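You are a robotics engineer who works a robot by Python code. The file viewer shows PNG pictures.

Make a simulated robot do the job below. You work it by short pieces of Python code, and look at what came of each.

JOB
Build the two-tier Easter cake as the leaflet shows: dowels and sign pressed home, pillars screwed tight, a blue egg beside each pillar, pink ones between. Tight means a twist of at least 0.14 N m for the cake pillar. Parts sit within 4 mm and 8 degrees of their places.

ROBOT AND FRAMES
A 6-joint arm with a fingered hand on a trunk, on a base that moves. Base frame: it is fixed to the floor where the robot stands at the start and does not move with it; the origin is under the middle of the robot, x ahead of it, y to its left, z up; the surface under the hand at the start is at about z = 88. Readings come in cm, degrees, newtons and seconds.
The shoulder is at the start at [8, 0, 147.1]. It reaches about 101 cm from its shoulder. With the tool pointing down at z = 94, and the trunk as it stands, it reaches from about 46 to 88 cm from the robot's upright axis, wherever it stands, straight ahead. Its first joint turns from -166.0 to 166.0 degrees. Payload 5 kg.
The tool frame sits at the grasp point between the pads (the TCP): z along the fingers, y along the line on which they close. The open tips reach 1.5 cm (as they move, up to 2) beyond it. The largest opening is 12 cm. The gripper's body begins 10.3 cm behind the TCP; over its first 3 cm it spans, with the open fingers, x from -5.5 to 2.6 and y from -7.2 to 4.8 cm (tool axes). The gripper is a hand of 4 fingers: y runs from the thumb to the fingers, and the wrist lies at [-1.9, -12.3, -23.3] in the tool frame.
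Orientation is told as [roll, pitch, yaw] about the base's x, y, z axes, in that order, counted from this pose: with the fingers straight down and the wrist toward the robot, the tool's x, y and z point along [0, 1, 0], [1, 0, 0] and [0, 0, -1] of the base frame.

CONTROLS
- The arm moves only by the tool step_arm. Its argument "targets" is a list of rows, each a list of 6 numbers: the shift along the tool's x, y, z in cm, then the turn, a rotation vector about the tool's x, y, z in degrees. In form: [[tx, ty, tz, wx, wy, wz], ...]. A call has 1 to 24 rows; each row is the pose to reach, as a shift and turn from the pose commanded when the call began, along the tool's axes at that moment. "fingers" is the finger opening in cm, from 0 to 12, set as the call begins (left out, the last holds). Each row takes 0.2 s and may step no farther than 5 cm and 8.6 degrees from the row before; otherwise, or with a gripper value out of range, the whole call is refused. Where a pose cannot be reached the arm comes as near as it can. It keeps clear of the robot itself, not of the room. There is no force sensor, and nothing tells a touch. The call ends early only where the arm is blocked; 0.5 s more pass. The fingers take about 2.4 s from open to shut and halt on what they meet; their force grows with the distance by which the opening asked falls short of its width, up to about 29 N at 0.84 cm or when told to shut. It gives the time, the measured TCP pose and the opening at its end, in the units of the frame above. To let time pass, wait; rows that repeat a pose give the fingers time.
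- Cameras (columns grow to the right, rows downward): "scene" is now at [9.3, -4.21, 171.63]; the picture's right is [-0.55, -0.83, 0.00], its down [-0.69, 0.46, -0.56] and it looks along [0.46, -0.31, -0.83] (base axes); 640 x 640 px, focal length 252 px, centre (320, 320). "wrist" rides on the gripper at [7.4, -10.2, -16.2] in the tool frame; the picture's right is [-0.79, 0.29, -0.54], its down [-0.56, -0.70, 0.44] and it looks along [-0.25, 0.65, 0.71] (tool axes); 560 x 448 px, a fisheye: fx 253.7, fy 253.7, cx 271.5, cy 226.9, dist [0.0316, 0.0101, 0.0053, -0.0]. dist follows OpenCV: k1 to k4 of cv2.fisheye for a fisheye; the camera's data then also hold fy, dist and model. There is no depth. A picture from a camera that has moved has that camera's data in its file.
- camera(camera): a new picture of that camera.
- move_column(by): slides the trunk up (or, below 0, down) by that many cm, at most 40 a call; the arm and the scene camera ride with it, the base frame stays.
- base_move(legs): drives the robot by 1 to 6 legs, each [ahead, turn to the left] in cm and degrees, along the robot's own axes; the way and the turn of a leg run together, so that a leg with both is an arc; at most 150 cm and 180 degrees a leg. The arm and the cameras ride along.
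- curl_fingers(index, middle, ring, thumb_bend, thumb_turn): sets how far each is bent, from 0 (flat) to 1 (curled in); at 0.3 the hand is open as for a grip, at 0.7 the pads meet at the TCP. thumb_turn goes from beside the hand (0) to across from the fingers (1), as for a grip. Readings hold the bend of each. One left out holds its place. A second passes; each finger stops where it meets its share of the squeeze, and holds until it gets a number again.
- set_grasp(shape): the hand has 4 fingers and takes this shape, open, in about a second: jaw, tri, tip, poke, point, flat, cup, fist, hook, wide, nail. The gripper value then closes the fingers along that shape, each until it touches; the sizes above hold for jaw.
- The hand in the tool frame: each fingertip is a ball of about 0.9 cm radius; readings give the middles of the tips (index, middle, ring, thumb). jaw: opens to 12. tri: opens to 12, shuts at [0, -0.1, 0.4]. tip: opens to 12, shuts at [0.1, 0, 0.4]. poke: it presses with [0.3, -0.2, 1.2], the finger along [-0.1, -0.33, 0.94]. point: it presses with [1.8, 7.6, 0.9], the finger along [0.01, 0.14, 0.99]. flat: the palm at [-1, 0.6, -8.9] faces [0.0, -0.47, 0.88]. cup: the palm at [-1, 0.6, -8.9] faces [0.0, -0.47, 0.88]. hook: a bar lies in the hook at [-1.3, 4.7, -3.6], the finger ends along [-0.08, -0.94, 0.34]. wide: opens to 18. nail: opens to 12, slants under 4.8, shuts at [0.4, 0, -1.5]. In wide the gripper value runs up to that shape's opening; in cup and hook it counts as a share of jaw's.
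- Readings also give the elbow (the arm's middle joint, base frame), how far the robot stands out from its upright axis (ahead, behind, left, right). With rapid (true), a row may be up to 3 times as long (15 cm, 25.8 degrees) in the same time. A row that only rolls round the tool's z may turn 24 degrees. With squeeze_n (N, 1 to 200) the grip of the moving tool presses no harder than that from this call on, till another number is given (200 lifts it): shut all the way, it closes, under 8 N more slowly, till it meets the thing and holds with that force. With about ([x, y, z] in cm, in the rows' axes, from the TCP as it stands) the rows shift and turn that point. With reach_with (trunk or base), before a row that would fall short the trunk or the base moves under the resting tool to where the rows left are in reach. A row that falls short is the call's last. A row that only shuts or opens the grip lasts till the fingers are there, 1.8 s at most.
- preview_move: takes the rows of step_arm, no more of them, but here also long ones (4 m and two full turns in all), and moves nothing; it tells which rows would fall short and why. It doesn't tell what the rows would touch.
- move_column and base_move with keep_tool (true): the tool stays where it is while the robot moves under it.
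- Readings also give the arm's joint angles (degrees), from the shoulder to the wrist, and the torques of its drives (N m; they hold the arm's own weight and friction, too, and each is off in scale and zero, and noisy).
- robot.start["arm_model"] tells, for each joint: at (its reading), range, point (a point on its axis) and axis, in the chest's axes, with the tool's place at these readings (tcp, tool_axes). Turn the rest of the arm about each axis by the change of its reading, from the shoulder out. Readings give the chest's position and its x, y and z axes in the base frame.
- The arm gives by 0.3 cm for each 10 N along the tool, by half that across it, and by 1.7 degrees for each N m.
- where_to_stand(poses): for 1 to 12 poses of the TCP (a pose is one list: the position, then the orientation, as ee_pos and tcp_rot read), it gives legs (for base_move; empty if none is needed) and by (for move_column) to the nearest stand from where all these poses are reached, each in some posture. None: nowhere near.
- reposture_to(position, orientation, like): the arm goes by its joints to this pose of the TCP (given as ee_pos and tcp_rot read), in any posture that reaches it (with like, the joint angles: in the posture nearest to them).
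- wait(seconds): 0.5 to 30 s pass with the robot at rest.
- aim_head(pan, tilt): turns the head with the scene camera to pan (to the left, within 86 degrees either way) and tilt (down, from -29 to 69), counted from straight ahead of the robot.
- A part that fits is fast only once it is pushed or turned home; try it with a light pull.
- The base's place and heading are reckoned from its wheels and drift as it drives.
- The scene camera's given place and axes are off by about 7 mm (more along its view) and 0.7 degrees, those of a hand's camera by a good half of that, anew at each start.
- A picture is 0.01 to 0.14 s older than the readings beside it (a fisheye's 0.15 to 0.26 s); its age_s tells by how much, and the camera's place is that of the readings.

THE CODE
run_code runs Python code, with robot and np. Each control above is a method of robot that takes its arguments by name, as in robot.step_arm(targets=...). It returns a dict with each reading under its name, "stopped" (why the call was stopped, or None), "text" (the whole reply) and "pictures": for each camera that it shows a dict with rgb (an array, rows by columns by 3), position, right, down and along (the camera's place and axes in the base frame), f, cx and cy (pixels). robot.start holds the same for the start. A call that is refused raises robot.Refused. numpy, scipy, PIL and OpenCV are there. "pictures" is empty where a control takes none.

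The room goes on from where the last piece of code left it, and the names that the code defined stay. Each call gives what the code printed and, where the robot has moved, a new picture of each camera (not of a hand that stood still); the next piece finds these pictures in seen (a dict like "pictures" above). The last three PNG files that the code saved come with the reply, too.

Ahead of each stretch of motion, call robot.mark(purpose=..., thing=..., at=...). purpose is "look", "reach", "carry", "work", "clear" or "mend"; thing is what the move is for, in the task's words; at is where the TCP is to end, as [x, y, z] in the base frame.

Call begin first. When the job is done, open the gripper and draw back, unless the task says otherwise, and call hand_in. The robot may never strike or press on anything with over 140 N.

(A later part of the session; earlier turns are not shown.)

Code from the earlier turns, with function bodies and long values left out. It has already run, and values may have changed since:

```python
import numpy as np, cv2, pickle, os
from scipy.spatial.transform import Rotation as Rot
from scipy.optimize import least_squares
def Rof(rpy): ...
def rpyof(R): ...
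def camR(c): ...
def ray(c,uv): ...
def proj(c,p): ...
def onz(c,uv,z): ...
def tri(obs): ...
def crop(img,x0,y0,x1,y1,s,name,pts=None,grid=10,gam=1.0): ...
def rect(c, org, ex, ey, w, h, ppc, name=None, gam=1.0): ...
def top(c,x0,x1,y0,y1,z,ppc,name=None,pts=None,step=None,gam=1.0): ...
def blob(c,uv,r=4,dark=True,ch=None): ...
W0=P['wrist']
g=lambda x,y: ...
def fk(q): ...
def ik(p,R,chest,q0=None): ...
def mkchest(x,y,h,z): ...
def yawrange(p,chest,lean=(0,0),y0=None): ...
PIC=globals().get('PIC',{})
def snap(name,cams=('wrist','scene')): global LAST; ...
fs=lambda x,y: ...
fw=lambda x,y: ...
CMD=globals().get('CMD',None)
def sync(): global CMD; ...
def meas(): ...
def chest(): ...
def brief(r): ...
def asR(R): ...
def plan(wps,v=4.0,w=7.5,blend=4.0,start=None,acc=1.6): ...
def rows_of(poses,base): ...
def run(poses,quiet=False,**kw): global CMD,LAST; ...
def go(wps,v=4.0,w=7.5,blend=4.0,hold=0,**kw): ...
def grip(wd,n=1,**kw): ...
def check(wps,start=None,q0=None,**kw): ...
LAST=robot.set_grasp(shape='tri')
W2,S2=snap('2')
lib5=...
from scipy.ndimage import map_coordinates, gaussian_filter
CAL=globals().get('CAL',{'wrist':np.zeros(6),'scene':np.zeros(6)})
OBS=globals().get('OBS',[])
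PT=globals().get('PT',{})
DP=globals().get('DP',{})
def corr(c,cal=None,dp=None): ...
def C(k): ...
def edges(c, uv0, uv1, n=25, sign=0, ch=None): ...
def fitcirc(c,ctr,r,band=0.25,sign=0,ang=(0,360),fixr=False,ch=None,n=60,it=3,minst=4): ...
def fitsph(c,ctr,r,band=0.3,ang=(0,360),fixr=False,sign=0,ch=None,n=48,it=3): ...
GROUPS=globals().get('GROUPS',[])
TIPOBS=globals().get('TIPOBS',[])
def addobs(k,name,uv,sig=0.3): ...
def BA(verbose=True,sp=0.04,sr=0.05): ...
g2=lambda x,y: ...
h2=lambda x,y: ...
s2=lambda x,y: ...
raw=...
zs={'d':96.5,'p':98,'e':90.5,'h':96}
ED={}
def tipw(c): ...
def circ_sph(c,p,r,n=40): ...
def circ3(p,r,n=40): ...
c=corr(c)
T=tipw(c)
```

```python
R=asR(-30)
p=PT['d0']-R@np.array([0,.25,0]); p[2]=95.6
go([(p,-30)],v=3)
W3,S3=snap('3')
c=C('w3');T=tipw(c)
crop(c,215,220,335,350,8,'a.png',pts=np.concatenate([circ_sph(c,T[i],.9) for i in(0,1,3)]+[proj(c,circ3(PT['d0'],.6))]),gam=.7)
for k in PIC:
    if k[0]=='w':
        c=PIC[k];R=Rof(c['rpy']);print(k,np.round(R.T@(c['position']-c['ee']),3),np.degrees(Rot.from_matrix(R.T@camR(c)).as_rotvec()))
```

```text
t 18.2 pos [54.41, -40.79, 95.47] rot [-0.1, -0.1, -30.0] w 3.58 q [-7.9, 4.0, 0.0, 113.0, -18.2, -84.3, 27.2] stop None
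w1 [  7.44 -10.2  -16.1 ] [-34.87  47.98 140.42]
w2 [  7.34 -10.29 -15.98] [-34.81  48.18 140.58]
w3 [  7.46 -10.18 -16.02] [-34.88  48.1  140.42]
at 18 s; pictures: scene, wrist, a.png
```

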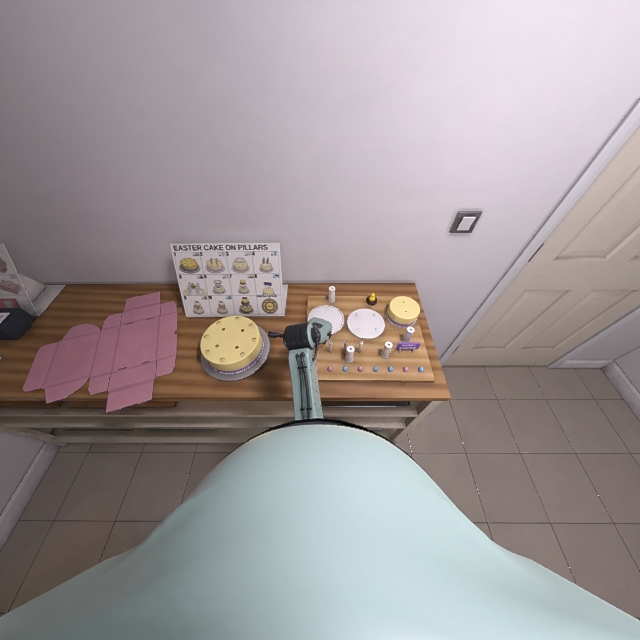

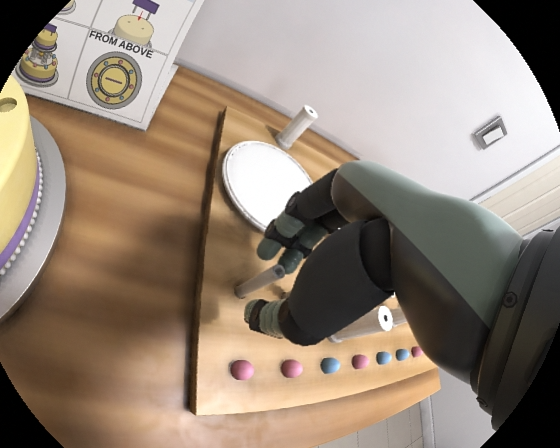

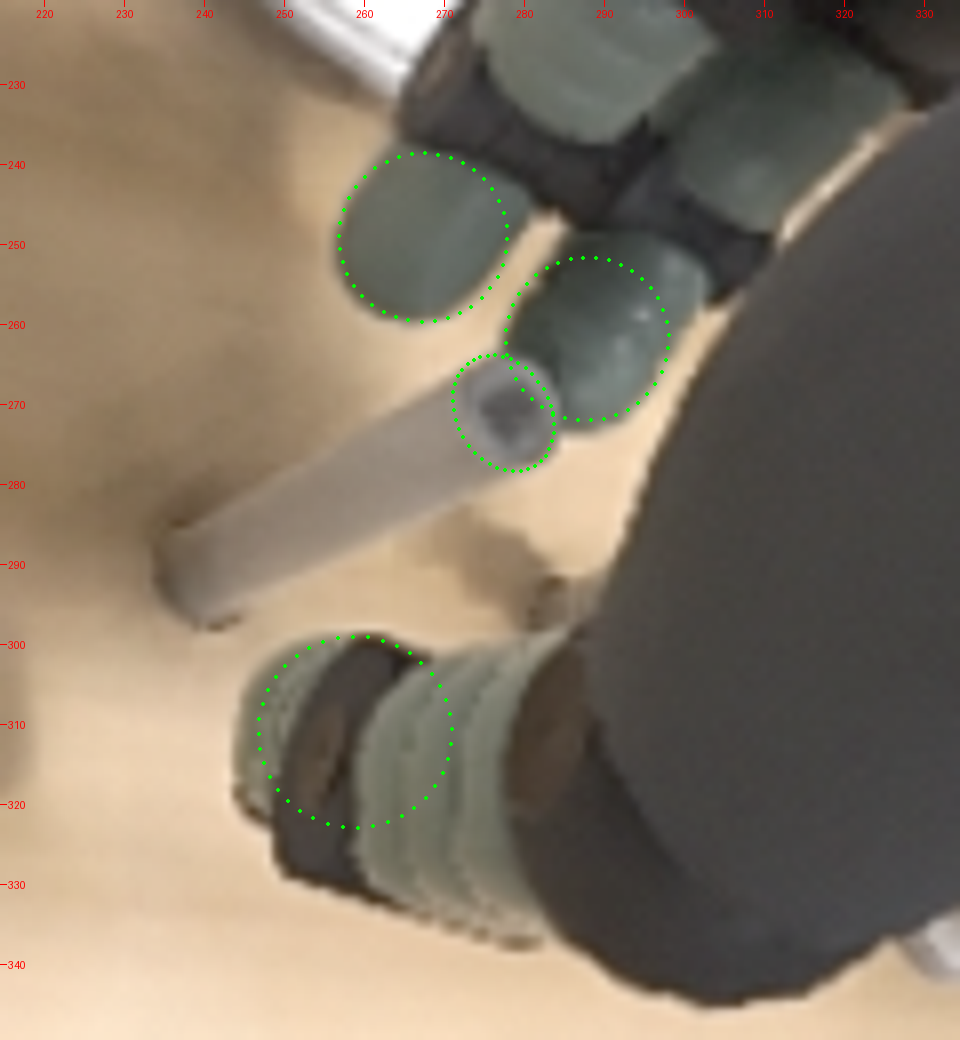

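```python
lib6=r'''
T_CT=np.array([7.40,-10.22,-16.07]); R_CT=Rot.from_rotvec(np.radians([-34.85,48.08,140.46])).as_matrix()
def fuse(c):
    if c['cam']!='wrist' or 'tp' in c: return c
    R1=camR(c)@R_CT.T; p1=c['position']-R1@T_CT
    R2=Rof(c['rpy']); p2=c['ee']
    R=Rot.from_matrix(np.array([R1,R2])).mean().as_matrix()
    c['raw']=(c['position'].copy(),camR(c))
    pc=.5*(c['position']+p2+R@T_CT); p=pc-R@T_CT
    c['tp']=p;c['tR']=R; Rc=R@R_CT
    c.update(position=pc,right=Rc[:,0],down=Rc[:,1],along=Rc[:,2]); return c
_snap0=globals().get('_snap0',snap)
def snap(name,cams=('wrist','scene')):
    return [fuse(c) for c in _snap0(name,cams)]
def tool(k):
    c=PIC[k]; dp=DP.get(k,np.zeros(6)); R=Rot.from_rotvec(np.radians(dp[3:])).as_matrix()@c['tR']
    return c['position']+dp[:3]-R@T_CT,R
def tipsw(k):
    p,R=tool(k); return p+PIC[k]['tips']@R.T
def circ3(p,r,n=40):
    a=np.linspace(0,2*np.pi,n,endpoint=False);return np.array(p)+r*np.stack([np.cos(a),np.sin(a),0*a],1)
def circ_sph(c,p,r,n=40):
    d0=p-c['position'];L=np.linalg.norm(d0);d0=d0/L;e1=np.cross(d0,[0,0,1.]);e1/=np.linalg.norm(e1);e2=np.cross(d0,e1);a=np.linspace(0,2*np.pi,n,endpoint=False);t=np.arcsin(r/L)
    return proj(c,c['position']+10*(np.cos(t)*d0+np.sin(t)*(np.cos(a)[:,None]*e1+np.sin(a)[:,None]*e2)))
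def show(k,ctr,half,name,pts=None,gam=.8,s=None):
    c=C(k); u,v=proj(c,ctr) if len(ctr)==3 else ctr
    if pts is not None:
        pts=np.concatenate([np.atleast_2d(proj(c,a) if np.array(a).shape[-1]==3 else a) for a in pts])
    return crop(c,u-half,v-half,u+half,v+half,s or max(2,int(500/half)),name,pts=pts,gam=gam,grid=10 if half<100 else 20)
'''
open('/workdir/lib6.py','w').write(lib6);exec(lib6)
for k in PIC: fuse(PIC[k])
grip(0,squeeze_n=12)
print(LAST['fingertips'],LAST['bend'])
W4,=snap('4',('wrist',))
show('w4',PT['d0']-[0,0,2],55,'a.png',pts=[circ3(PT['d0'],.6)],gam=.7)
```

```text
t 20.1 pos [54.42, -40.79, 95.49] rot [-0.1, -0.1, -30.0] w 0.14 q [-7.9, 4.0, 0.0, 113.0, -18.2, -84.3, 27.2] stop None
[[1.04, 0.54, 0.5], [-1.06, 0.99, 0.47], [-3.26, -0.87, -6.77], [0.01, -1.05, 0.3]] [0.7, 0.69, 0.96, 0.69, 1.0]
at 20 s; pictures: scene, wrist, a.png
```

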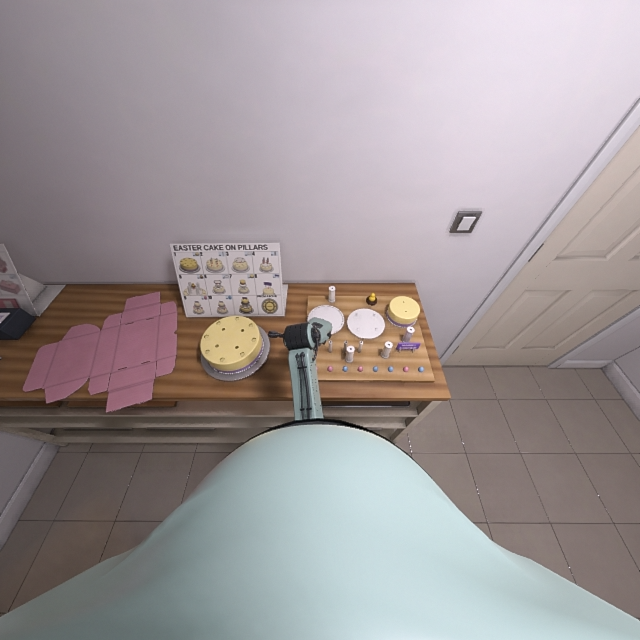

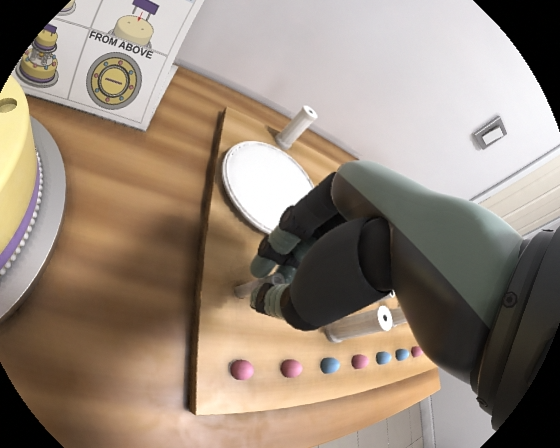

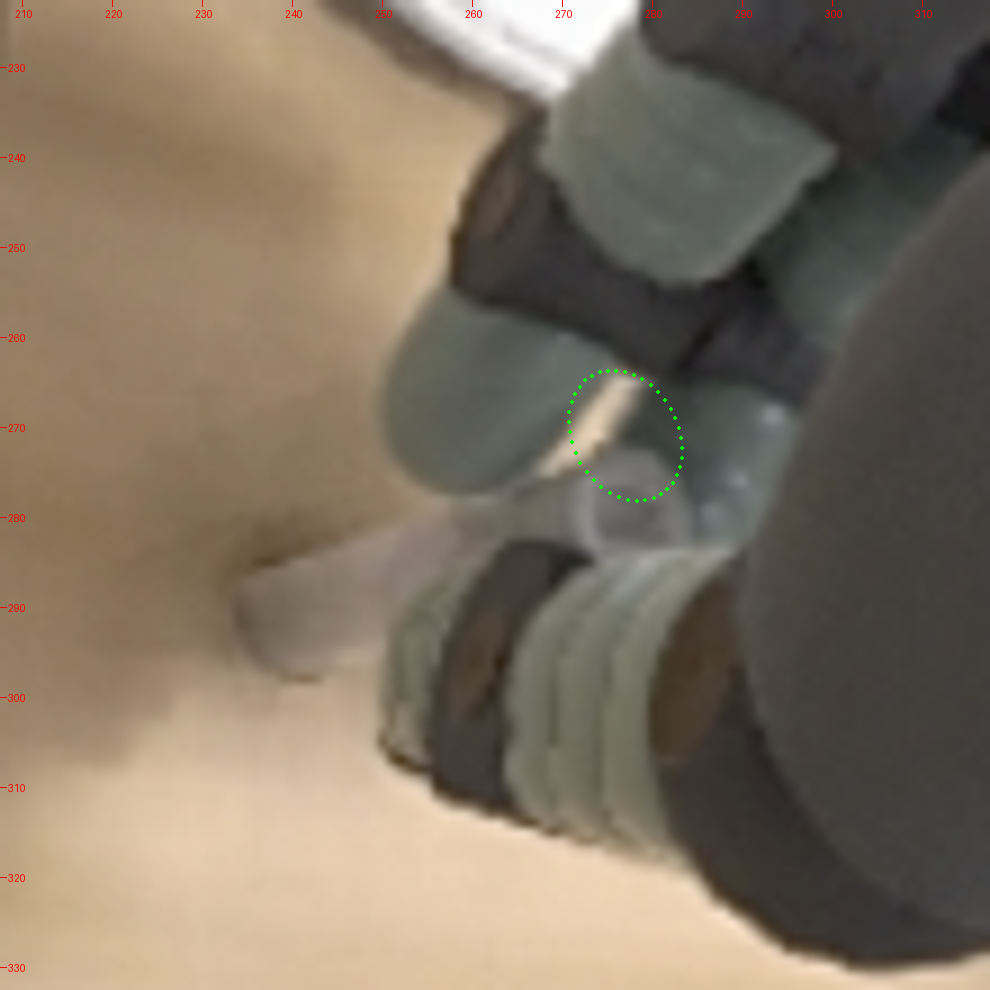

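```python
c=C('w4');t4=onz(c,(277.9,279.6),96.15);print(t4,t4-PT['d0'])
p,R=tool('w4');print(R.T@(t4-p),R.T@(PT['d0']-p))
d=(PT['d0']-t4)*0.84;d[2]=0
robot.mark(purpose="mend",thing="first dowel (stand it upright in the grip)",at=list(CMD[0]+d))
go([(CMD[0]+d,CMD[1])],v=1)
print(LAST['fingertips'])
W5,=snap('5',('wrist',))
show('w5',PT['d0']-[0,0,2],55,'a.png',pts=[circ3(PT['d0'],.6),circ3(PT['d0']-[0,0,6.7],.6)],gam=.7)
```

```text
[ 54.2  -40.93  96.15] [-0.72  0.05 -0.  ]
[-0.26 -0.13 -0.69] [ 0.06  0.52 -0.69]
t 20.8 pos [55.08, -40.82, 95.44] rot [-0.2, 0.0, -30.0] w 0.19 q [-7.7, 4.9, 0.0, 111.9, -18.1, -84.2, 27.1] stop None
[[1.13, 0.63, 0.41], [-1.15, 1.03, 0.41], [-3.26, -0.78, -7.42], [0.03, -1.01, 0.33]]
at 21 s; pictures: scene, wrist, a.png
```

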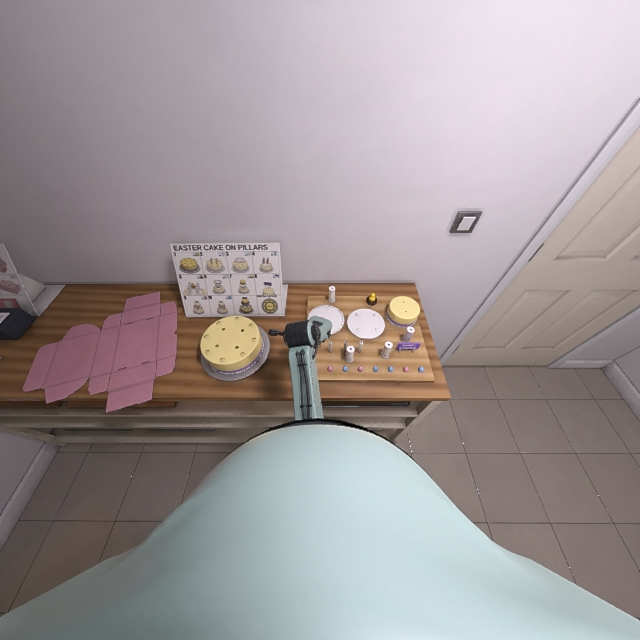

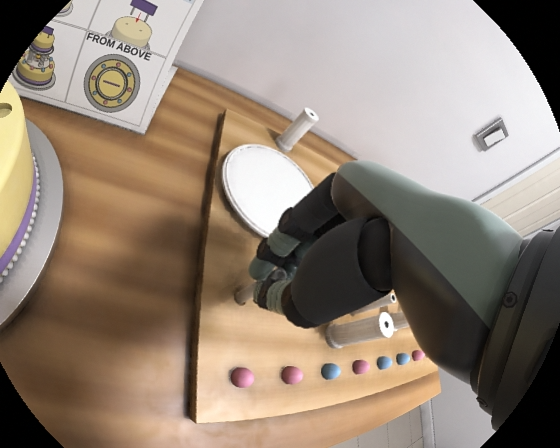

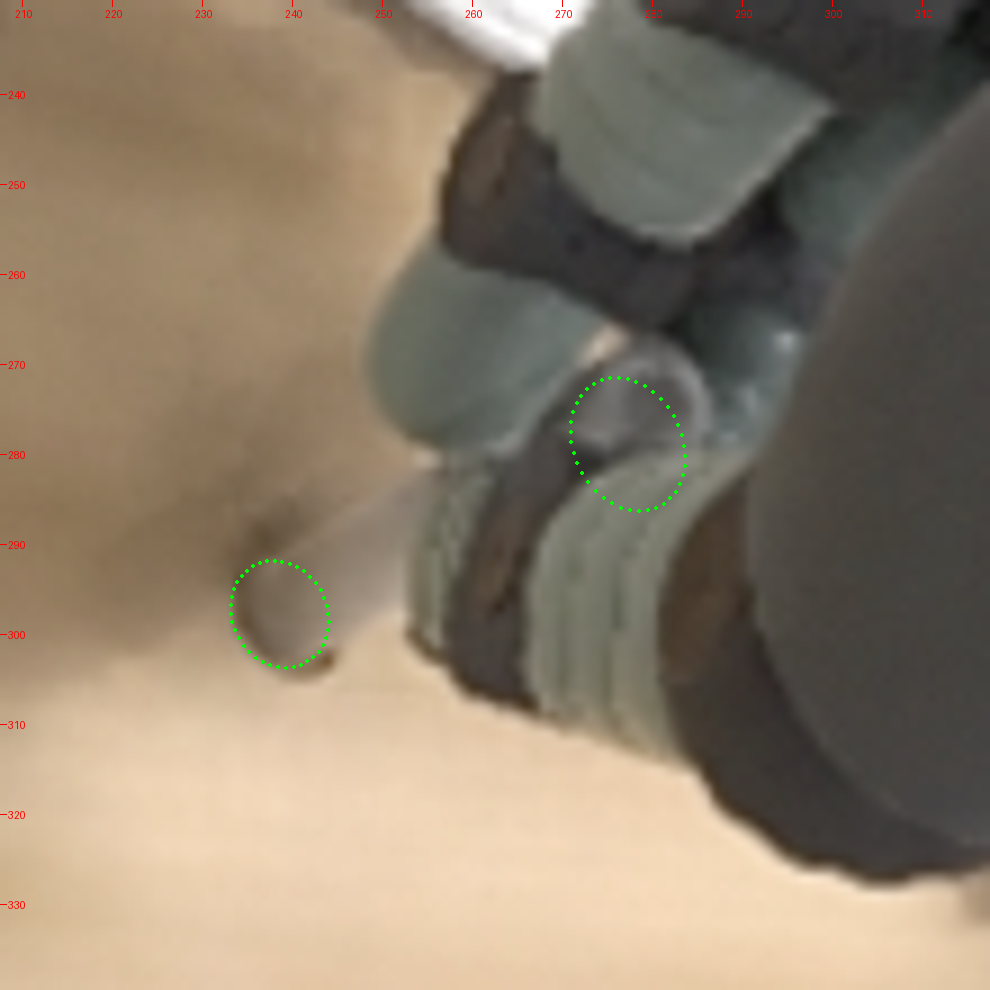

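```python
c=C('w5');t5=onz(c,(280.2,274.2),96.15);p,R=tool('w5');print(t5-PT['d0'],R.T@(t5-p),R.T@(PT['d0']-p))
robot.mark(purpose="carry",thing="first dowel",at=[62,-9,102])
go([(CMD[0]+[0,0,11],CMD[1])],v=3)
print(LAST['fingertips'],LAST['bend'])
W6,S6=snap('6')
show('w6',(262,285),55,'a.png',gam=.7)
show('s6',CMD[0],30,'b.png')
```

```text
[ 0.39 -0.35 -0.  ] [-0.32  0.44 -0.65] [-0.21 -0.07 -0.65]
t 22.4 pos [55.15, -40.8, 106.24] rot [-0.1, -0.1, -30.0] w 0.14 q [-7.9, 12.9, 0.0, 122.4, -18.5, -101.6, 21.5] stop None
[[1.21, 0.47, 0.47], [-1.23, 1.04, 0.48], [-3.26, -0.48, -7.85], [0.0, -0.86, 0.34]] [0.71, 0.69, 1.0, 0.69, 1.0]
at 22 s; pictures: scene, wrist, a.png, b.png
```

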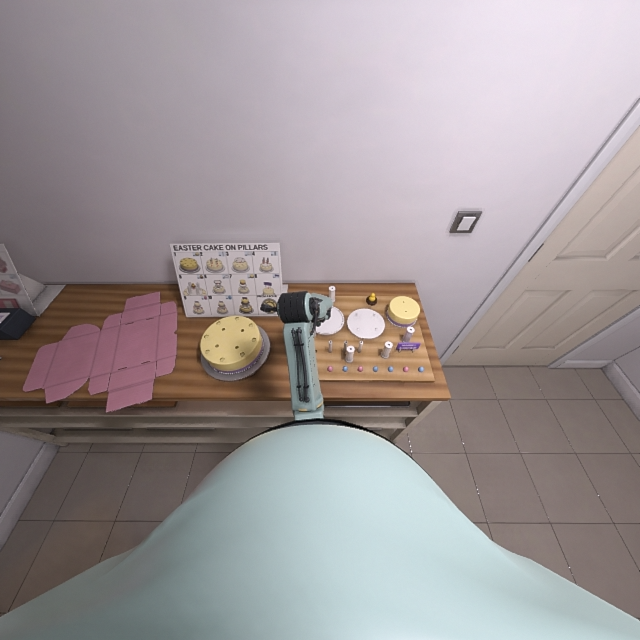

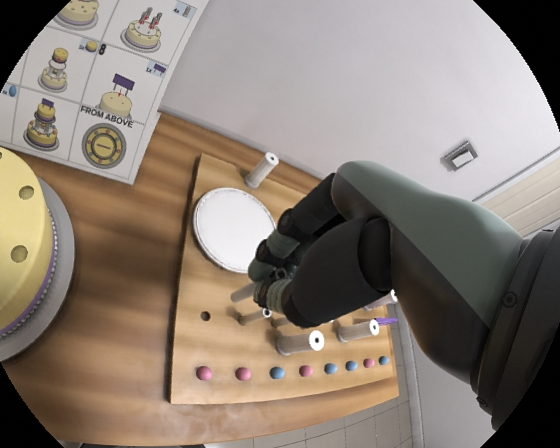

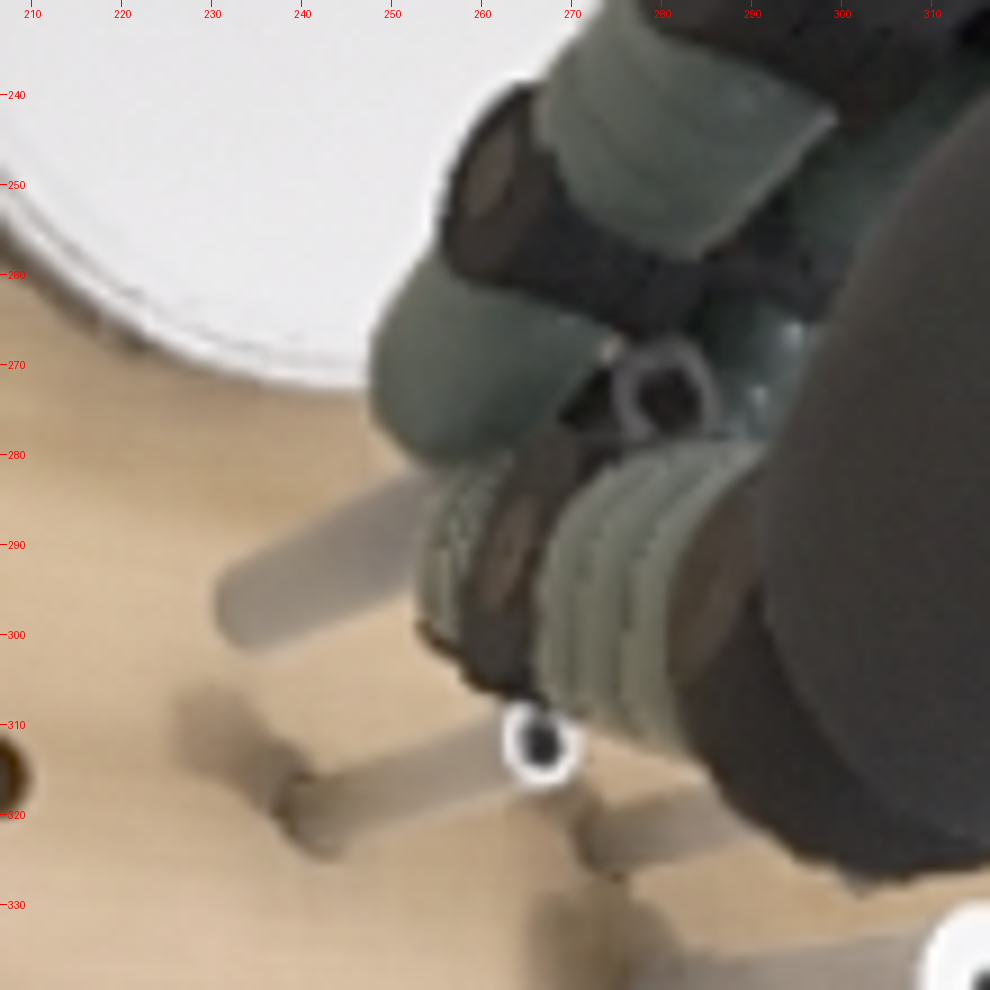

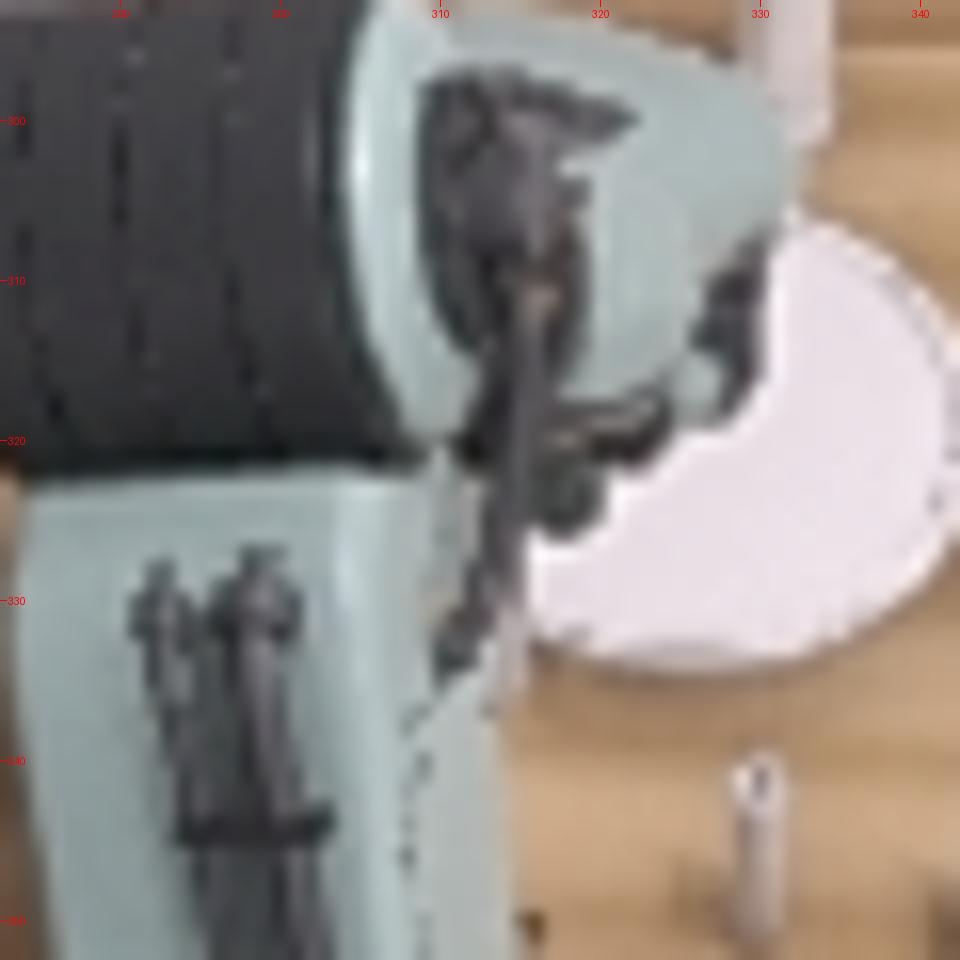

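```python
crop(S6,190,305,280,390,12,'a.png')
c=C('w6');pts=[]
for uv in[(26.5,192.5),(19,254)]:
    f=fitcirc(c,onz(c,uv,97),.85,band=.3,sign=1);print(f['uv'],f['r'],f['mad']);pts.append(f['e'])
crop(c,0,140,90,340,6,'b.png',pts=np.concatenate(pts))
top(C('s6'),46,76,-26,4,97,36,'c.png',step=2)
```

```text
[ 25.94 192.06] 0.8523865115092237 0.008929910095754279
[ 18.75 253.33] 0.8635785236099262 0.009451608893028096
at 22 s; pictures: a.png, b.png, c.png
```

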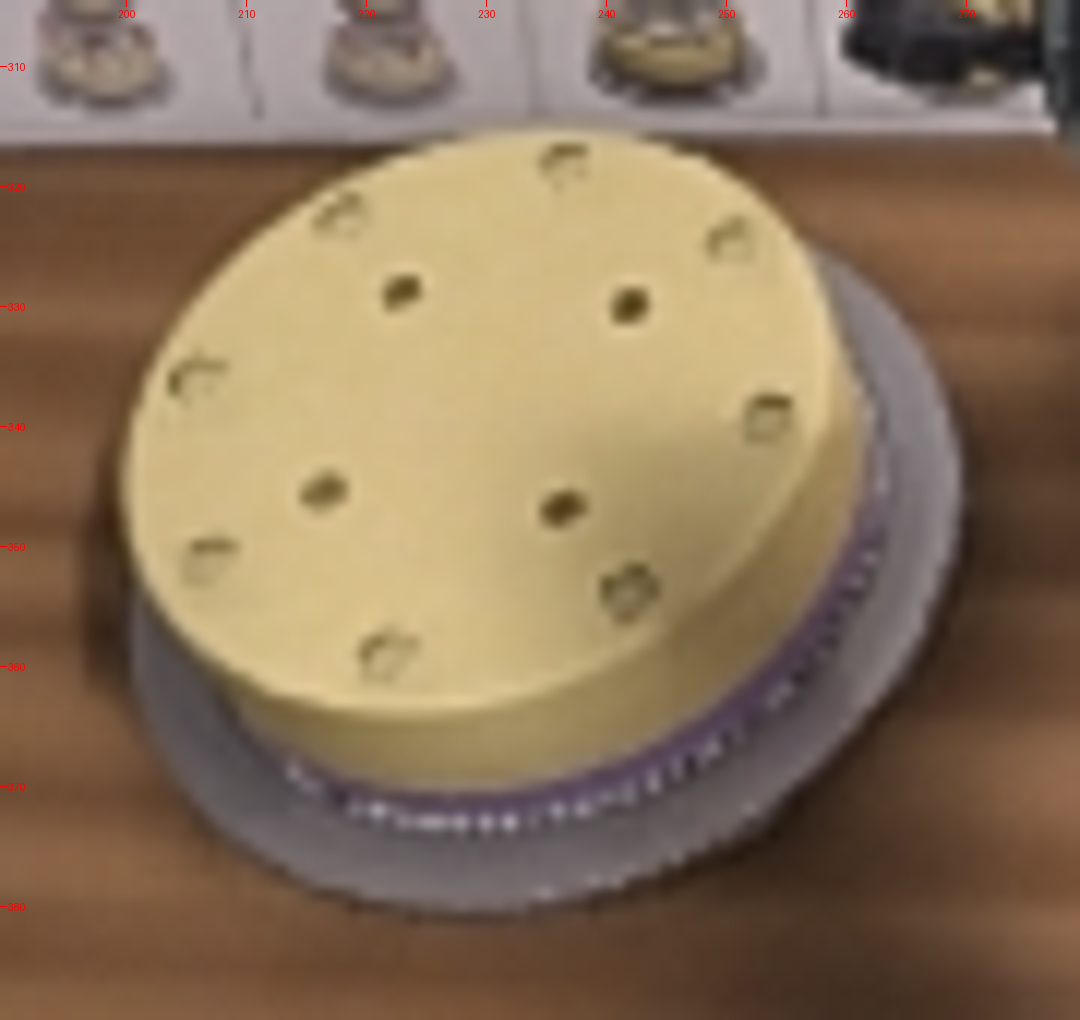

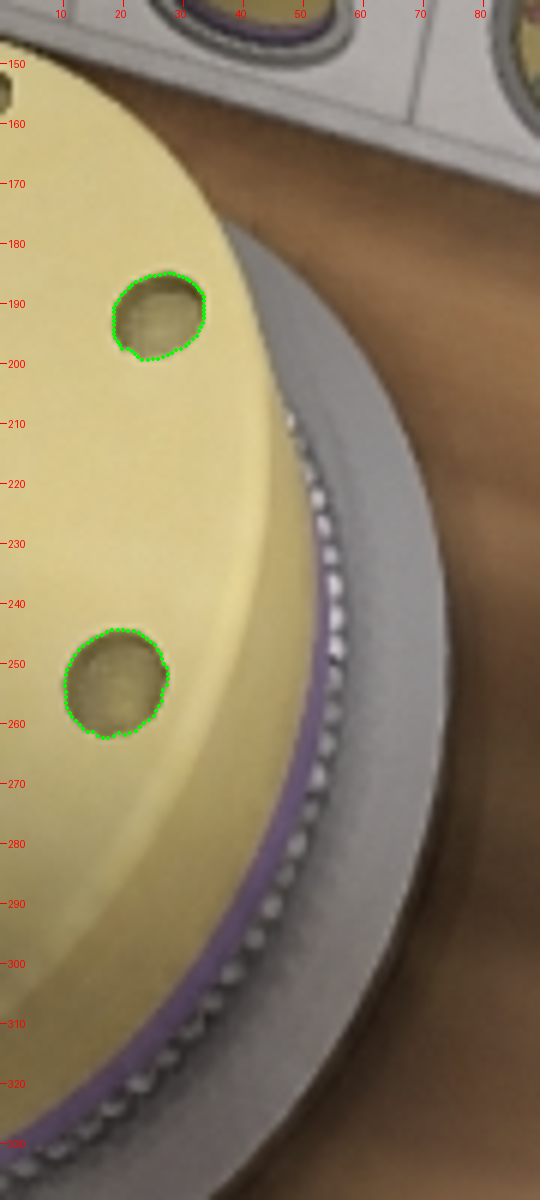

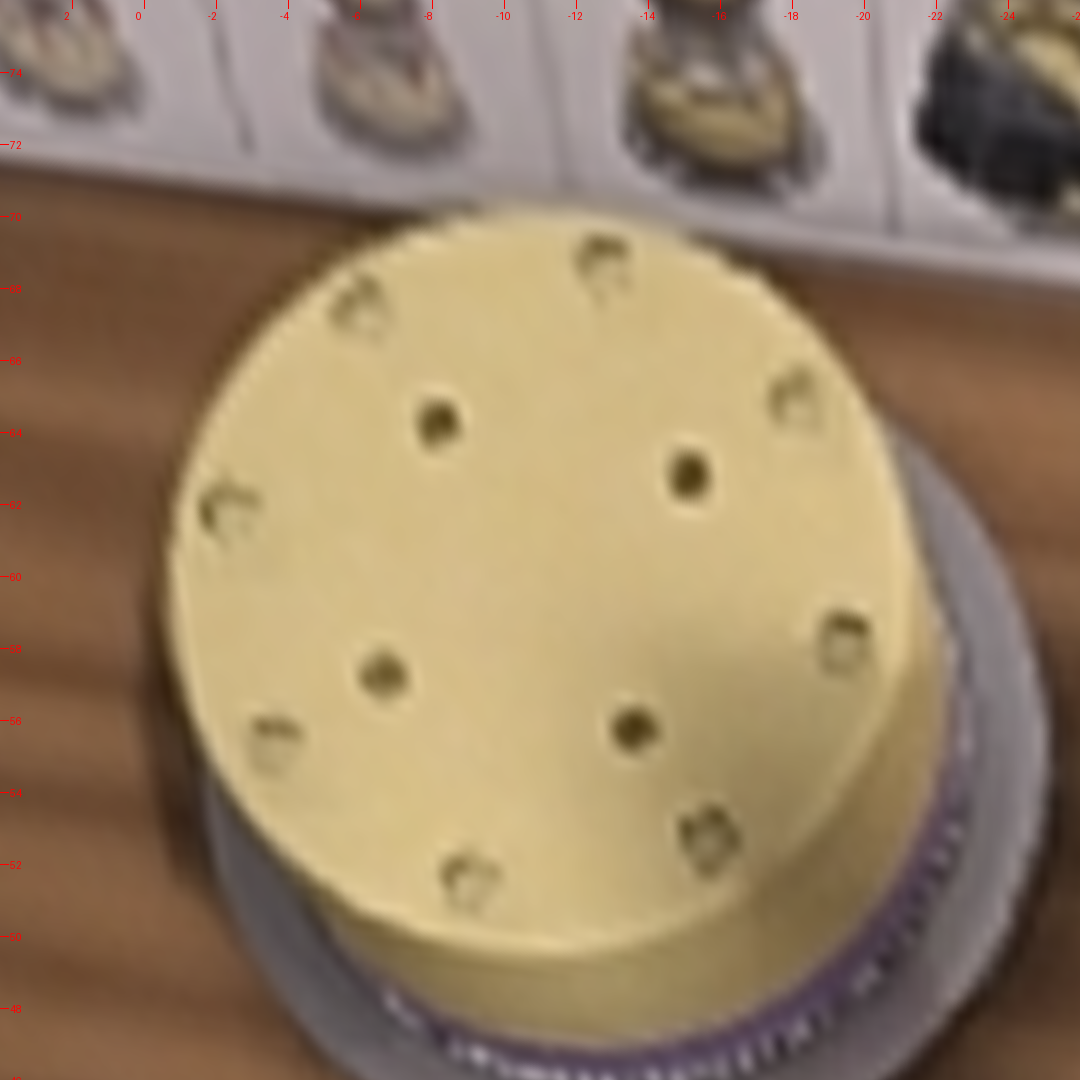

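```python
s6=lambda x,y:(190+x/12-.5,305+y/12-.5)
for n,xy in {'H0':(402,291),'H1':(630,304),'H2':(562,508),'H3':(324,490)}.items():
    uv=blob(S6,s6(*xy),3);addobs('s6',n,uv,.2);PT[n]=onz(C('s6'),uv,97)
addobs('s6','E1',s6(730,240),.5);addobs('s6','E2',s6(768,418),.5)
def auto(k,names,verbose=True):
    c=C(k)
    for n in names:
        p=PT[n];u,v=proj(c,p)
        if n[0]=='e': f=fitsph(c,p,1.0,band=.45);sg=.5
        elif n[0]=='d': f=fitcirc(c,p,.6,band=.2,sign=-1);sg=.2
        elif n[0]=='p': f=fitcirc(c,p,1.32,band=.3,sign=-1);sg=.2
        elif n[0]=='E': f=fitcirc(c,p,.86,band=.35,sign=1,it=4);sg=.25
        elif n[0]=='H': f=fitcirc(c,p,.64,band=.35,sign=1,it=4);sg=.2
        if verbose: print(k,n,f['uv'],f['uv']-[u,v],'r %.2f mad %.3f n %d'%(f['r'],f['mad'],f['n']))
        if f['mad']<(.05 if n[0]=='e' else .03) and f['n']>30: addobs(k,n,f['uv'],sg)
addobs('w6','E1',(25.94,192.06),.25);addobs('w6','E2',(18.75,253.33),.25)
PT['E1']=onz(c,(25.94,192.06),97);PT['E2']=onz(c,(18.75,253.33),97)
auto('w2',['E1','E2']);auto('w6',['d1','pA','pB','pD']+['e%d'%i for i in range(7)]);auto('w3',['pA','pD','E1']+['e%d'%i for i in range(6)])
addobs('w3','d0',fitcirc(C('w3'),PT['d0'],.33,band=.15,sign=1)['uv'],.4)
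for n in['pA','pB','pC','pD']:
    addobs('s6',n,fitcirc(C('s6'),PT[n],1.35,band=.5,sign=-1)['uv'],.25)
GROUPS.append(['H0','H1','H2','H3']+['E%d'%i for i in range(8)])
BA()
```

```text
w2 E1 [ 24.23 201.1 ] [-0.31  0.47] r 0.85 mad 0.012 n 60
w2 E2 [ 18.39 258.1 ] [-0.14  0.44] r 0.86 mad 0.008 n 60
w6 d1 [266.51 312.09] [1.2  0.48] r 0.60 mad 0.015 n 60
w6 pA [316.47 339.97] [1.86 0.51] r 1.35 mad 0.017 n 60
w6 pB [374.05 326.72] [1.37 0.08] r 1.36 mad 0.024 n 60
w6 pD [271.89 157.98] [0.95 0.34] r 1.36 mad 0.031 n 59
w6 e0 [203.37 372.87] [0.84 0.73] r 0.97 mad 0.020 n 48
w6 e1 [242.28 373.46] [1.39 0.54] r 0.98 mad 0.026 n 48
w6 e2 [276.28 372.69] [1.31 0.65] r 1.00 mad 0.049 n 48
w6 e3 [304.11 370.72] [0.21 0.52] r 0.91 mad 0.030 n 44
w6 e4 [329.62 368.26] [1.42 0.91] r 1.01 mad 0.034 n 48
w6 e5 [350.39 365.48] [1.66 0.63] r 0.99 mad 0.044 n 48
w6 e6 [367.56 362.76] [1.24 0.46] r 0.97 mad 0.031 n 45
w3 pA [385.26 317.76] [1.83 0.64] r 1.37 mad 0.018 n 60
w3 pD [310.75 110.95] [1.1  0.06] r 1.36 mad 0.051 n 60
w3 E1 [  5.33 104.24] [-0.3   2.42] r 0.84 mad 0.010 n 47
w3 e0 [241.34 369.66] [0.98 0.93] r 1.00 mad 0.025 n 48
w3 e1 [290.32 368.18] [1.46 0.57] r 1.00 mad 0.031 n 48
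w3 e2 [329.03 365.1 ] [1.3  0.51] r 1.02 mad 0.042 n 48
w3 e3 [358.44 361.19] [0.7  0.15] r 0.95 mad 0.034 n 45
w3 e4 [382.45 357.4 ] [1.41 0.48] r 1.00 mad 0.058 n 48
w3 e5 [401.35 354.26] [1.8  0.52] r 1.00 mad 0.047 n 44
chi2 46.7 dof 127
wrist [-0.01 -0.09  0.13 -0.02  0.05 -0.26] +- [0.25 0.24 0.32 0.15 0.11 0.14]
scene [-0.01  0.07 -0.42 -0.84 -0.11  0.39] +- [0.4  0.37 0.44 0.21 0.2  0.18]
E1 [ 65.12 -18.01  96.69] +- [0.25 0.22 0.35] s6:0.3 w6:0.1 w2:0.1 w3:0.0
E2 [ 58.51 -19.23  96.69] +- [0.24 0.23 0.35] s6:0.3 w6:0.2 w2:0.2
H0 [64.56 -7.99 96.69] +- [0.31 0.28 0.35] s6:0.0
H1 [ 63.07 -15.    96.69] +- [0.29 0.26 0.35] s6:0.0
H2 [ 56.   -13.48  96.69] +- [0.29 0.27 0.35] s6:0.0
H3 [57.51 -6.49 96.69] +- [0.3  0.29 0.35] s6:0.0
d0 [ 54.95 -40.89  96.24] +- [0.23 0.23 0.33] w2:0.2 s1:0.1 w3:0.3
d1 [ 54.2  -46.36  96.25] +- [0.23 0.23 0.33] w1:0.1 s1:0.2 w6:0.0
d2 [ 53.45 -51.8   96.24] +- [0.24 0.23 0.33] w1:0.0 s1:0.2
d3 [ 52.69 -57.25  96.24] +- [0.24 0.23 0.33] w1:0.0 s1:0.2
e0 [ 47.54 -39.83  90.15] +- [0.25 0.24 0.33] w2:0.2 s1:0.4 w6:0.2 w3:0.1
e1 [ 46.79 -45.16  90.15] +- [0.25 0.25 0.33] w2:0.2 s1:0.3 s2:0.4 w6:0.2 w3:0.2
e2 [ 46.03 -50.55  90.15] +- [0.25 0.25 0.33] w1:0.2 w2:0.2 s1:0.4 s2:0.5 w6:0.2 w3:0.1
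e3 [ 45.29 -55.89  90.15] +- [0.26 0.25 0.33] w1:0.6 w2:0.3 s1:0.5 s2:0.2 w6:0.8 w3:0.4
e4 [ 44.58 -61.26  90.15] +- [0.27 0.25 0.33] w1:0.3 w2:0.3 s1:0.4 s2:0.1 w6:0.5
e5 [ 43.83 -66.58  90.16] +- [0.27 0.26 0.33] w1:0.1 w2:0.4 s2:0.1 w6:0.5 w3:0.6
e6 [ 43.07 -71.9   90.16] +- [0.28 0.26 0.33] w1:0.1 w2:0.2 s2:0.1 w6:0.2
e7 [ 42.32 -77.28  90.15] +- [0.29 0.27 0.33] w1:0.0 w2:0.1 s2:0.1
h0 [ 69.17 -78.31  96.29] +- [0.41 0.32 0.64] w1:0.0 s2:0.1
h1 [ 64.3  -77.63  96.29] +- [0.35 0.32 0.64] w1:0.0 s2:0.1
head [ 76.09 -67.92  94.47] +- [0.57 0.22 0.78] w1:0.1 s2:0.2
pA [ 49.87 -52.76  97.19] +- [0.24 0.23 0.33] w1:0.2 s1:0.1 s2:0.1 w6:0.1 w3:0.0 s6:0.1
pB [ 49.87 -66.32  97.18] +- [0.26 0.24 0.33] w1:0.1 w2:0.2 s1:0.2 s2:0.1 w6:0.1 s6:0.0
pC [ 55.07 -76.08  97.19] +- [0.26 0.24 0.33] w1:0.0 s2:0.0 s6:0.0
pD [ 79.5  -50.86  97.19] +- [0.2  0.18 0.33] w1:0.1 w2:0.1 s1:0.1 s2:0.1 s6:0.1
tc [ 83.74 -40.92  89.61] +- [0.23 0.19 0.36] w1:0.1 w2:0.1 s1:0.3
tc2 [ 44.2  -35.43  89.61] +- [0.26 0.26 0.36] w2:0.1 s1:0.4
tc3 [ 37.79 -80.73  89.61] +- [0.32 0.34 0.36] w2:0.1 s2:0.1
at 22 s; pictures: none, as the robot has not moved
```

```python
R=asR(-15);p=PT['H0']-R@np.array([0,0,0]);p[2]=105.8
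robot.mark(purpose="carry",thing="first dowel",at=[float(p[0]),float(p[1]),98.5])
wp=[([p[0]-1.5,p[1]-6,107],-17),(p,-15)]
check(wp);go(wp)
print(LAST['fingertips'])
W7,S7=snap('7')
auto('w7',['H0','H1','H2','H3'])
show('w7',(250,290),70,'a.png',gam=.8,pts=[circ3(PT['H%d'%i],.64) for i in range(4)])
show('s7',PT['H0']+[0,0,4],25,'b.png')
```

```text
rows 11 ik err 0.00 max joint step 5 margin 13 q [-39.  33.   0.  87. -26. -93.  39.]
t 25.0 pos [64.45, -7.99, 105.42] rot [-0.1, 0.3, -15.2] w 0.1 q [-39.1, 33.1, 0.0, 87.1, -26.1, -93.1, 39.4] stop None
[[1.04, 0.25, 0.36], [-1.07, 1.02, 0.46], [-3.26, -0.48, -7.85], [0.0, -0.86, 0.34]]
w7 H0 [225.46 300.15] [-1.69 -0.81] r 0.63 mad 0.008 n 60
w7 H1 [278.51 326.45] [-1.37 -0.3 ] r 0.61 mad 0.007 n 60
w7 H2 [262.16 386.11] [-1.45 -0.52] r 0.62 mad 0.009 n 60
w7 H3 [201.46 363.72] [-1.75 -0.74] r 0.63 mad 0.005 n 60
at 25 s; pictures: scene, wrist, a.png, b.png
```

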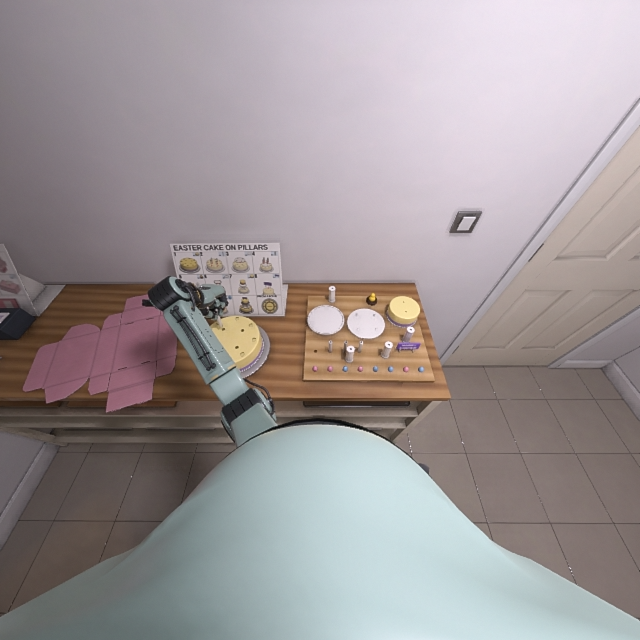

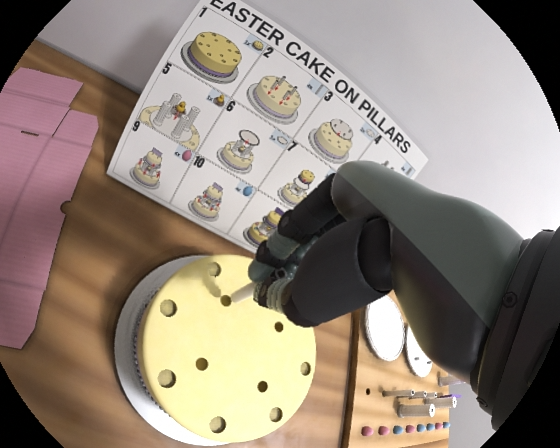

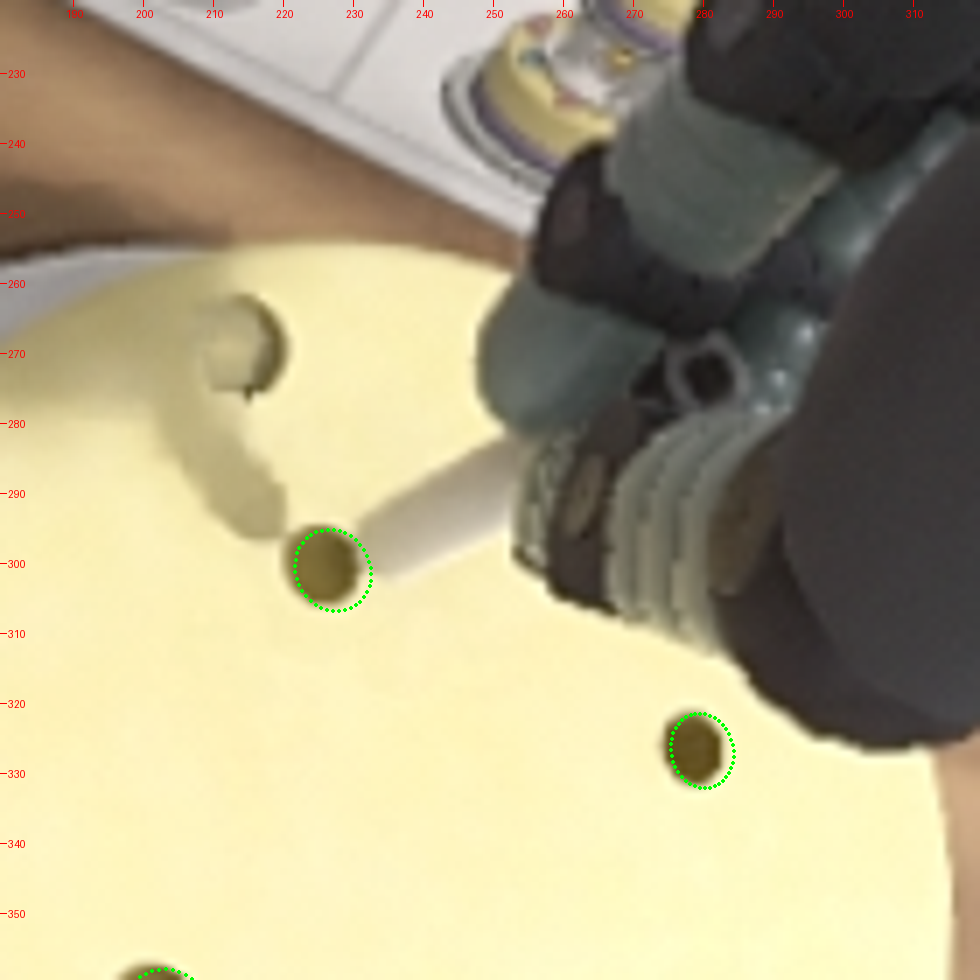

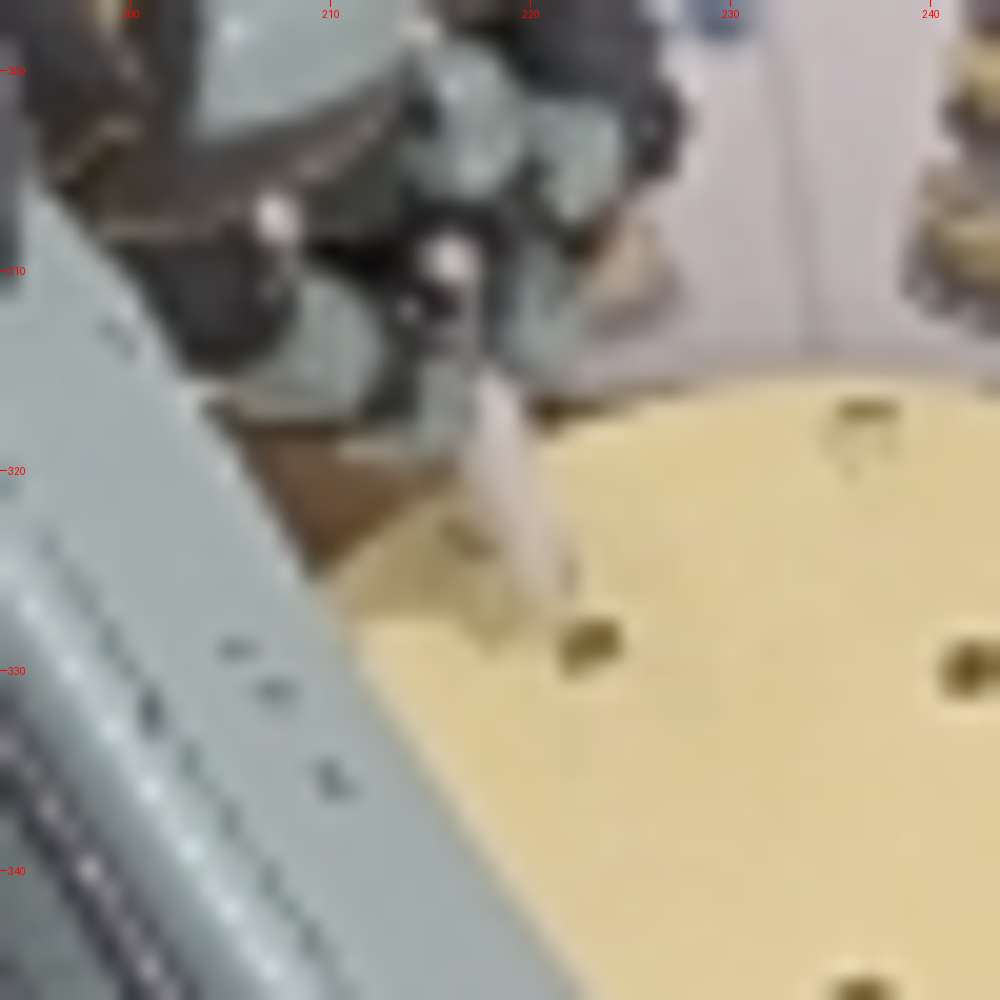

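```python
lib7=r'''
def cyl_outline(c,A,B,r,ts,capA=True,capB=False,ncap=12):
    # A: far end (bottom), B: near end (top). returns 3D points and outward directions
    ax=(B-A)/np.linalg.norm(B-A); v=c['position']-A; vp=v-ax*(v@ax); D=np.linalg.norm(vp); e1=vp/D; e2=np.cross(ax,e1)
    th=np.arccos(r/D); P=[];N=[];lab=[]
    for j,sg in enumerate((1,-1)):
        n=np.cos(th)*e1+sg*np.sin(th)*e2
        tt=ts[j] if isinstance(ts,tuple) else ts
        for t in tt: P.append(A+(B-A)*t+r*n);N.append(n);lab.append(j)
    if capA:
        for a in np.linspace(-th,th,ncap+2)[1:-1]:
            n=np.cos(a)*e1+np.sin(a)*e2;P.append(A+r*n);N.append(n);lab.append(2)
    return np.array(P),np.array(N),np.array(lab)
def outl2d(c,A,B,r,ts,capA=True):
    P,N,lab=cyl_outline(c,A,B,r,ts,capA); uv=proj(c,P); ax=(B-A)/np.linalg.norm(B-A)
    Tn=np.where((lab==2)[:,None],np.cross(ax,N),ax); t2=proj(c,P+.01*Tn)-uv; n2=np.stack([t2[:,1],-t2[:,0]],1); n2/=np.linalg.norm(n2,axis=1)[:,None]
    return uv,n2,lab
def fitcyl(views,A,B,r,L=None,sL=0.05,zB=None,sz=0.1,topuv=None,band=2.5,it=3,ch=None,prior=None):
    x=np.r_[A,B].astype(float)
    for k in range(it):
        E=[]
        for c,ts,cap,sg in views:
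            uv,n2,lab=outl2d(c,x[:3],x[3:],r,ts,cap); b=band if c['cam']=='wrist' else 1.3
            e,st=edges(c,uv-b*n2,uv+b*n2,ch=ch); E.append((e,st>2))
        def res(x):
            o=[]
            for (c,ts,cap,sg),(e,m) in zip(views,E):
                uv,n2,lab=outl2d(c,x[:3],x[3:],r,ts,cap); d=((e-uv)*n2).sum(1)[m]/sg; o.append(d/(1+d**2/2)**.25)
            if topuv is not None: o.append((proj(views[0][0],x[3:])-topuv)/.3)
            if L is not None: o.append([(np.linalg.norm(x[3:]-x[:3])-L)/sL])
            if zB is not None: o.append([(x[5]-zB)/sz])
            if prior is not None: o.append(np.atleast_1d(prior(x)))
            return np.concatenate(o)
        s=least_squares(res,x,method='lm');x=s.x
    sd=np.sqrt(np.diag(np.linalg.pinv(s.jac.T@s.jac)))
    return x[:3],x[3:],sd,[e[m] for e,m in E],2*s.cost/len(s.fun)
'''
open('/workdir/lib7.py','w').write(lib7);exec(lib7)
c=C('w7')
ctr=np.mean([PT['H%d'%i] for i in range(4)],0)
a0=np.arctan2(*(PT['H1']-ctr)[[1,0]])
for i in range(8):
    a=a0-(i-1)*np.pi/4; n='E%d'%i
    if n not in PT: PT[n]=ctr+8.8*np.array([np.cos(a),np.sin(a),0])
auto('w7',['E2','E3','E4','E5','E6'])
for n in['E3','E4','E5','E6']:
    f=fitcirc(C('s6'),PT[n],.86,band=.4,sign=1);addobs('s6',n,f['uv'],.6)
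for n in['pA','pB','pC','pD']:
    addobs('s7',n,fitcirc(C('s7'),PT[n],1.35,band=.5,sign=-1)['uv'],.25)
for n in['H0','H1']: addobs('s7',n,blob(S7,proj(C('s7'),PT[n]),3),.25)
BA(False)
print([PT['H%d'%i] for i in range(4)])
c=C('w7');p,R=tool('w7')
ft=fitcirc(c,onz(c,(280.3,272.5),p[2]+.68),.33,band=.15,sign=1);print(ft['uv'],ft['r'])
B=ft['c'];A=onz(c,(235.5,297),p[2]-6.9)
for views in([(c,np.linspace(.03,.4,12),True,.4)],[(c,np.linspace(.03,.4,12),True,.4),(C('s7'),np.linspace(.1,.6,6),True,.4)]):
    A1,B1,sd,E,chi=fitcyl(views,A,B,.6,L=7.6,sL=.5,zB=p[2]+.68,topuv=ft['uv'],ch=(-.5,-.5,1))
    print(A1,B1,sd,chi,'L',np.linalg.norm(B1-A1),'tool',R.T@(A1-p),R.T@(B1-p))
show('w7',(250,290),40,'a.png',pts=[E[0],circ3(B1,.6)])
show('s7',A1,15,'b.png',pts=[E[1],circ3(A1,.6,12)])
```

```text
w7 E2 [305.06 368.32] [-0.96  0.33] r 0.84 mad 0.020 n 60
w7 E3 [275.61 414.25] [-1.93 -0.34] r 0.85 mad 0.014 n 60
w7 E4 [217.36 424.43] [-1.99 -0.83] r 0.85 mad 0.011 n 60
w7 E5 [166.43 378.27] [-1.76 -1.29] r 0.86 mad 0.008 n 60
w7 E6 [167.95 307.57] [-1.16 -1.09] r 0.85 mad 0.012 n 60
chi2 48.9 dof 157
wrist [ 0.03  0.01  0.14  0.01  0.03 -0.32] +- [0.2  0.21 0.29 0.11 0.09 0.08]
scene [ 0.18  0.   -0.58 -0.92 -0.19  0.37] +- [0.3  0.34 0.36 0.18 0.17 0.08]
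[array([64.57, -7.9 , 96.59]), array([ 63.05, -14.95,  96.59]), array([ 56.  , -13.44,  96.59]), array([57.49, -6.42, 96.59])]
[280.94 273.53] 0.3351282986259657
[64.79 -8.49 97.98] [ 64.85  -8.43 106.15] [0.11 0.14 0.33 0.06 0.07 0.1 ] 0.6657717281610902 L 8.175937480666095 tool [-0.36  0.48  7.53] [-0.3   0.48 -0.65]
[64.36 -7.94 99.28] [ 64.79  -8.37 106.26] [0.03 0.03 0.07 0.05 0.06 0.09] 0.8326783913805794 L 6.998632264632367 tool [ 0.06 -0.09  6.22] [-0.25  0.4  -0.75]
at 25 s; pictures: a.png, b.png
```

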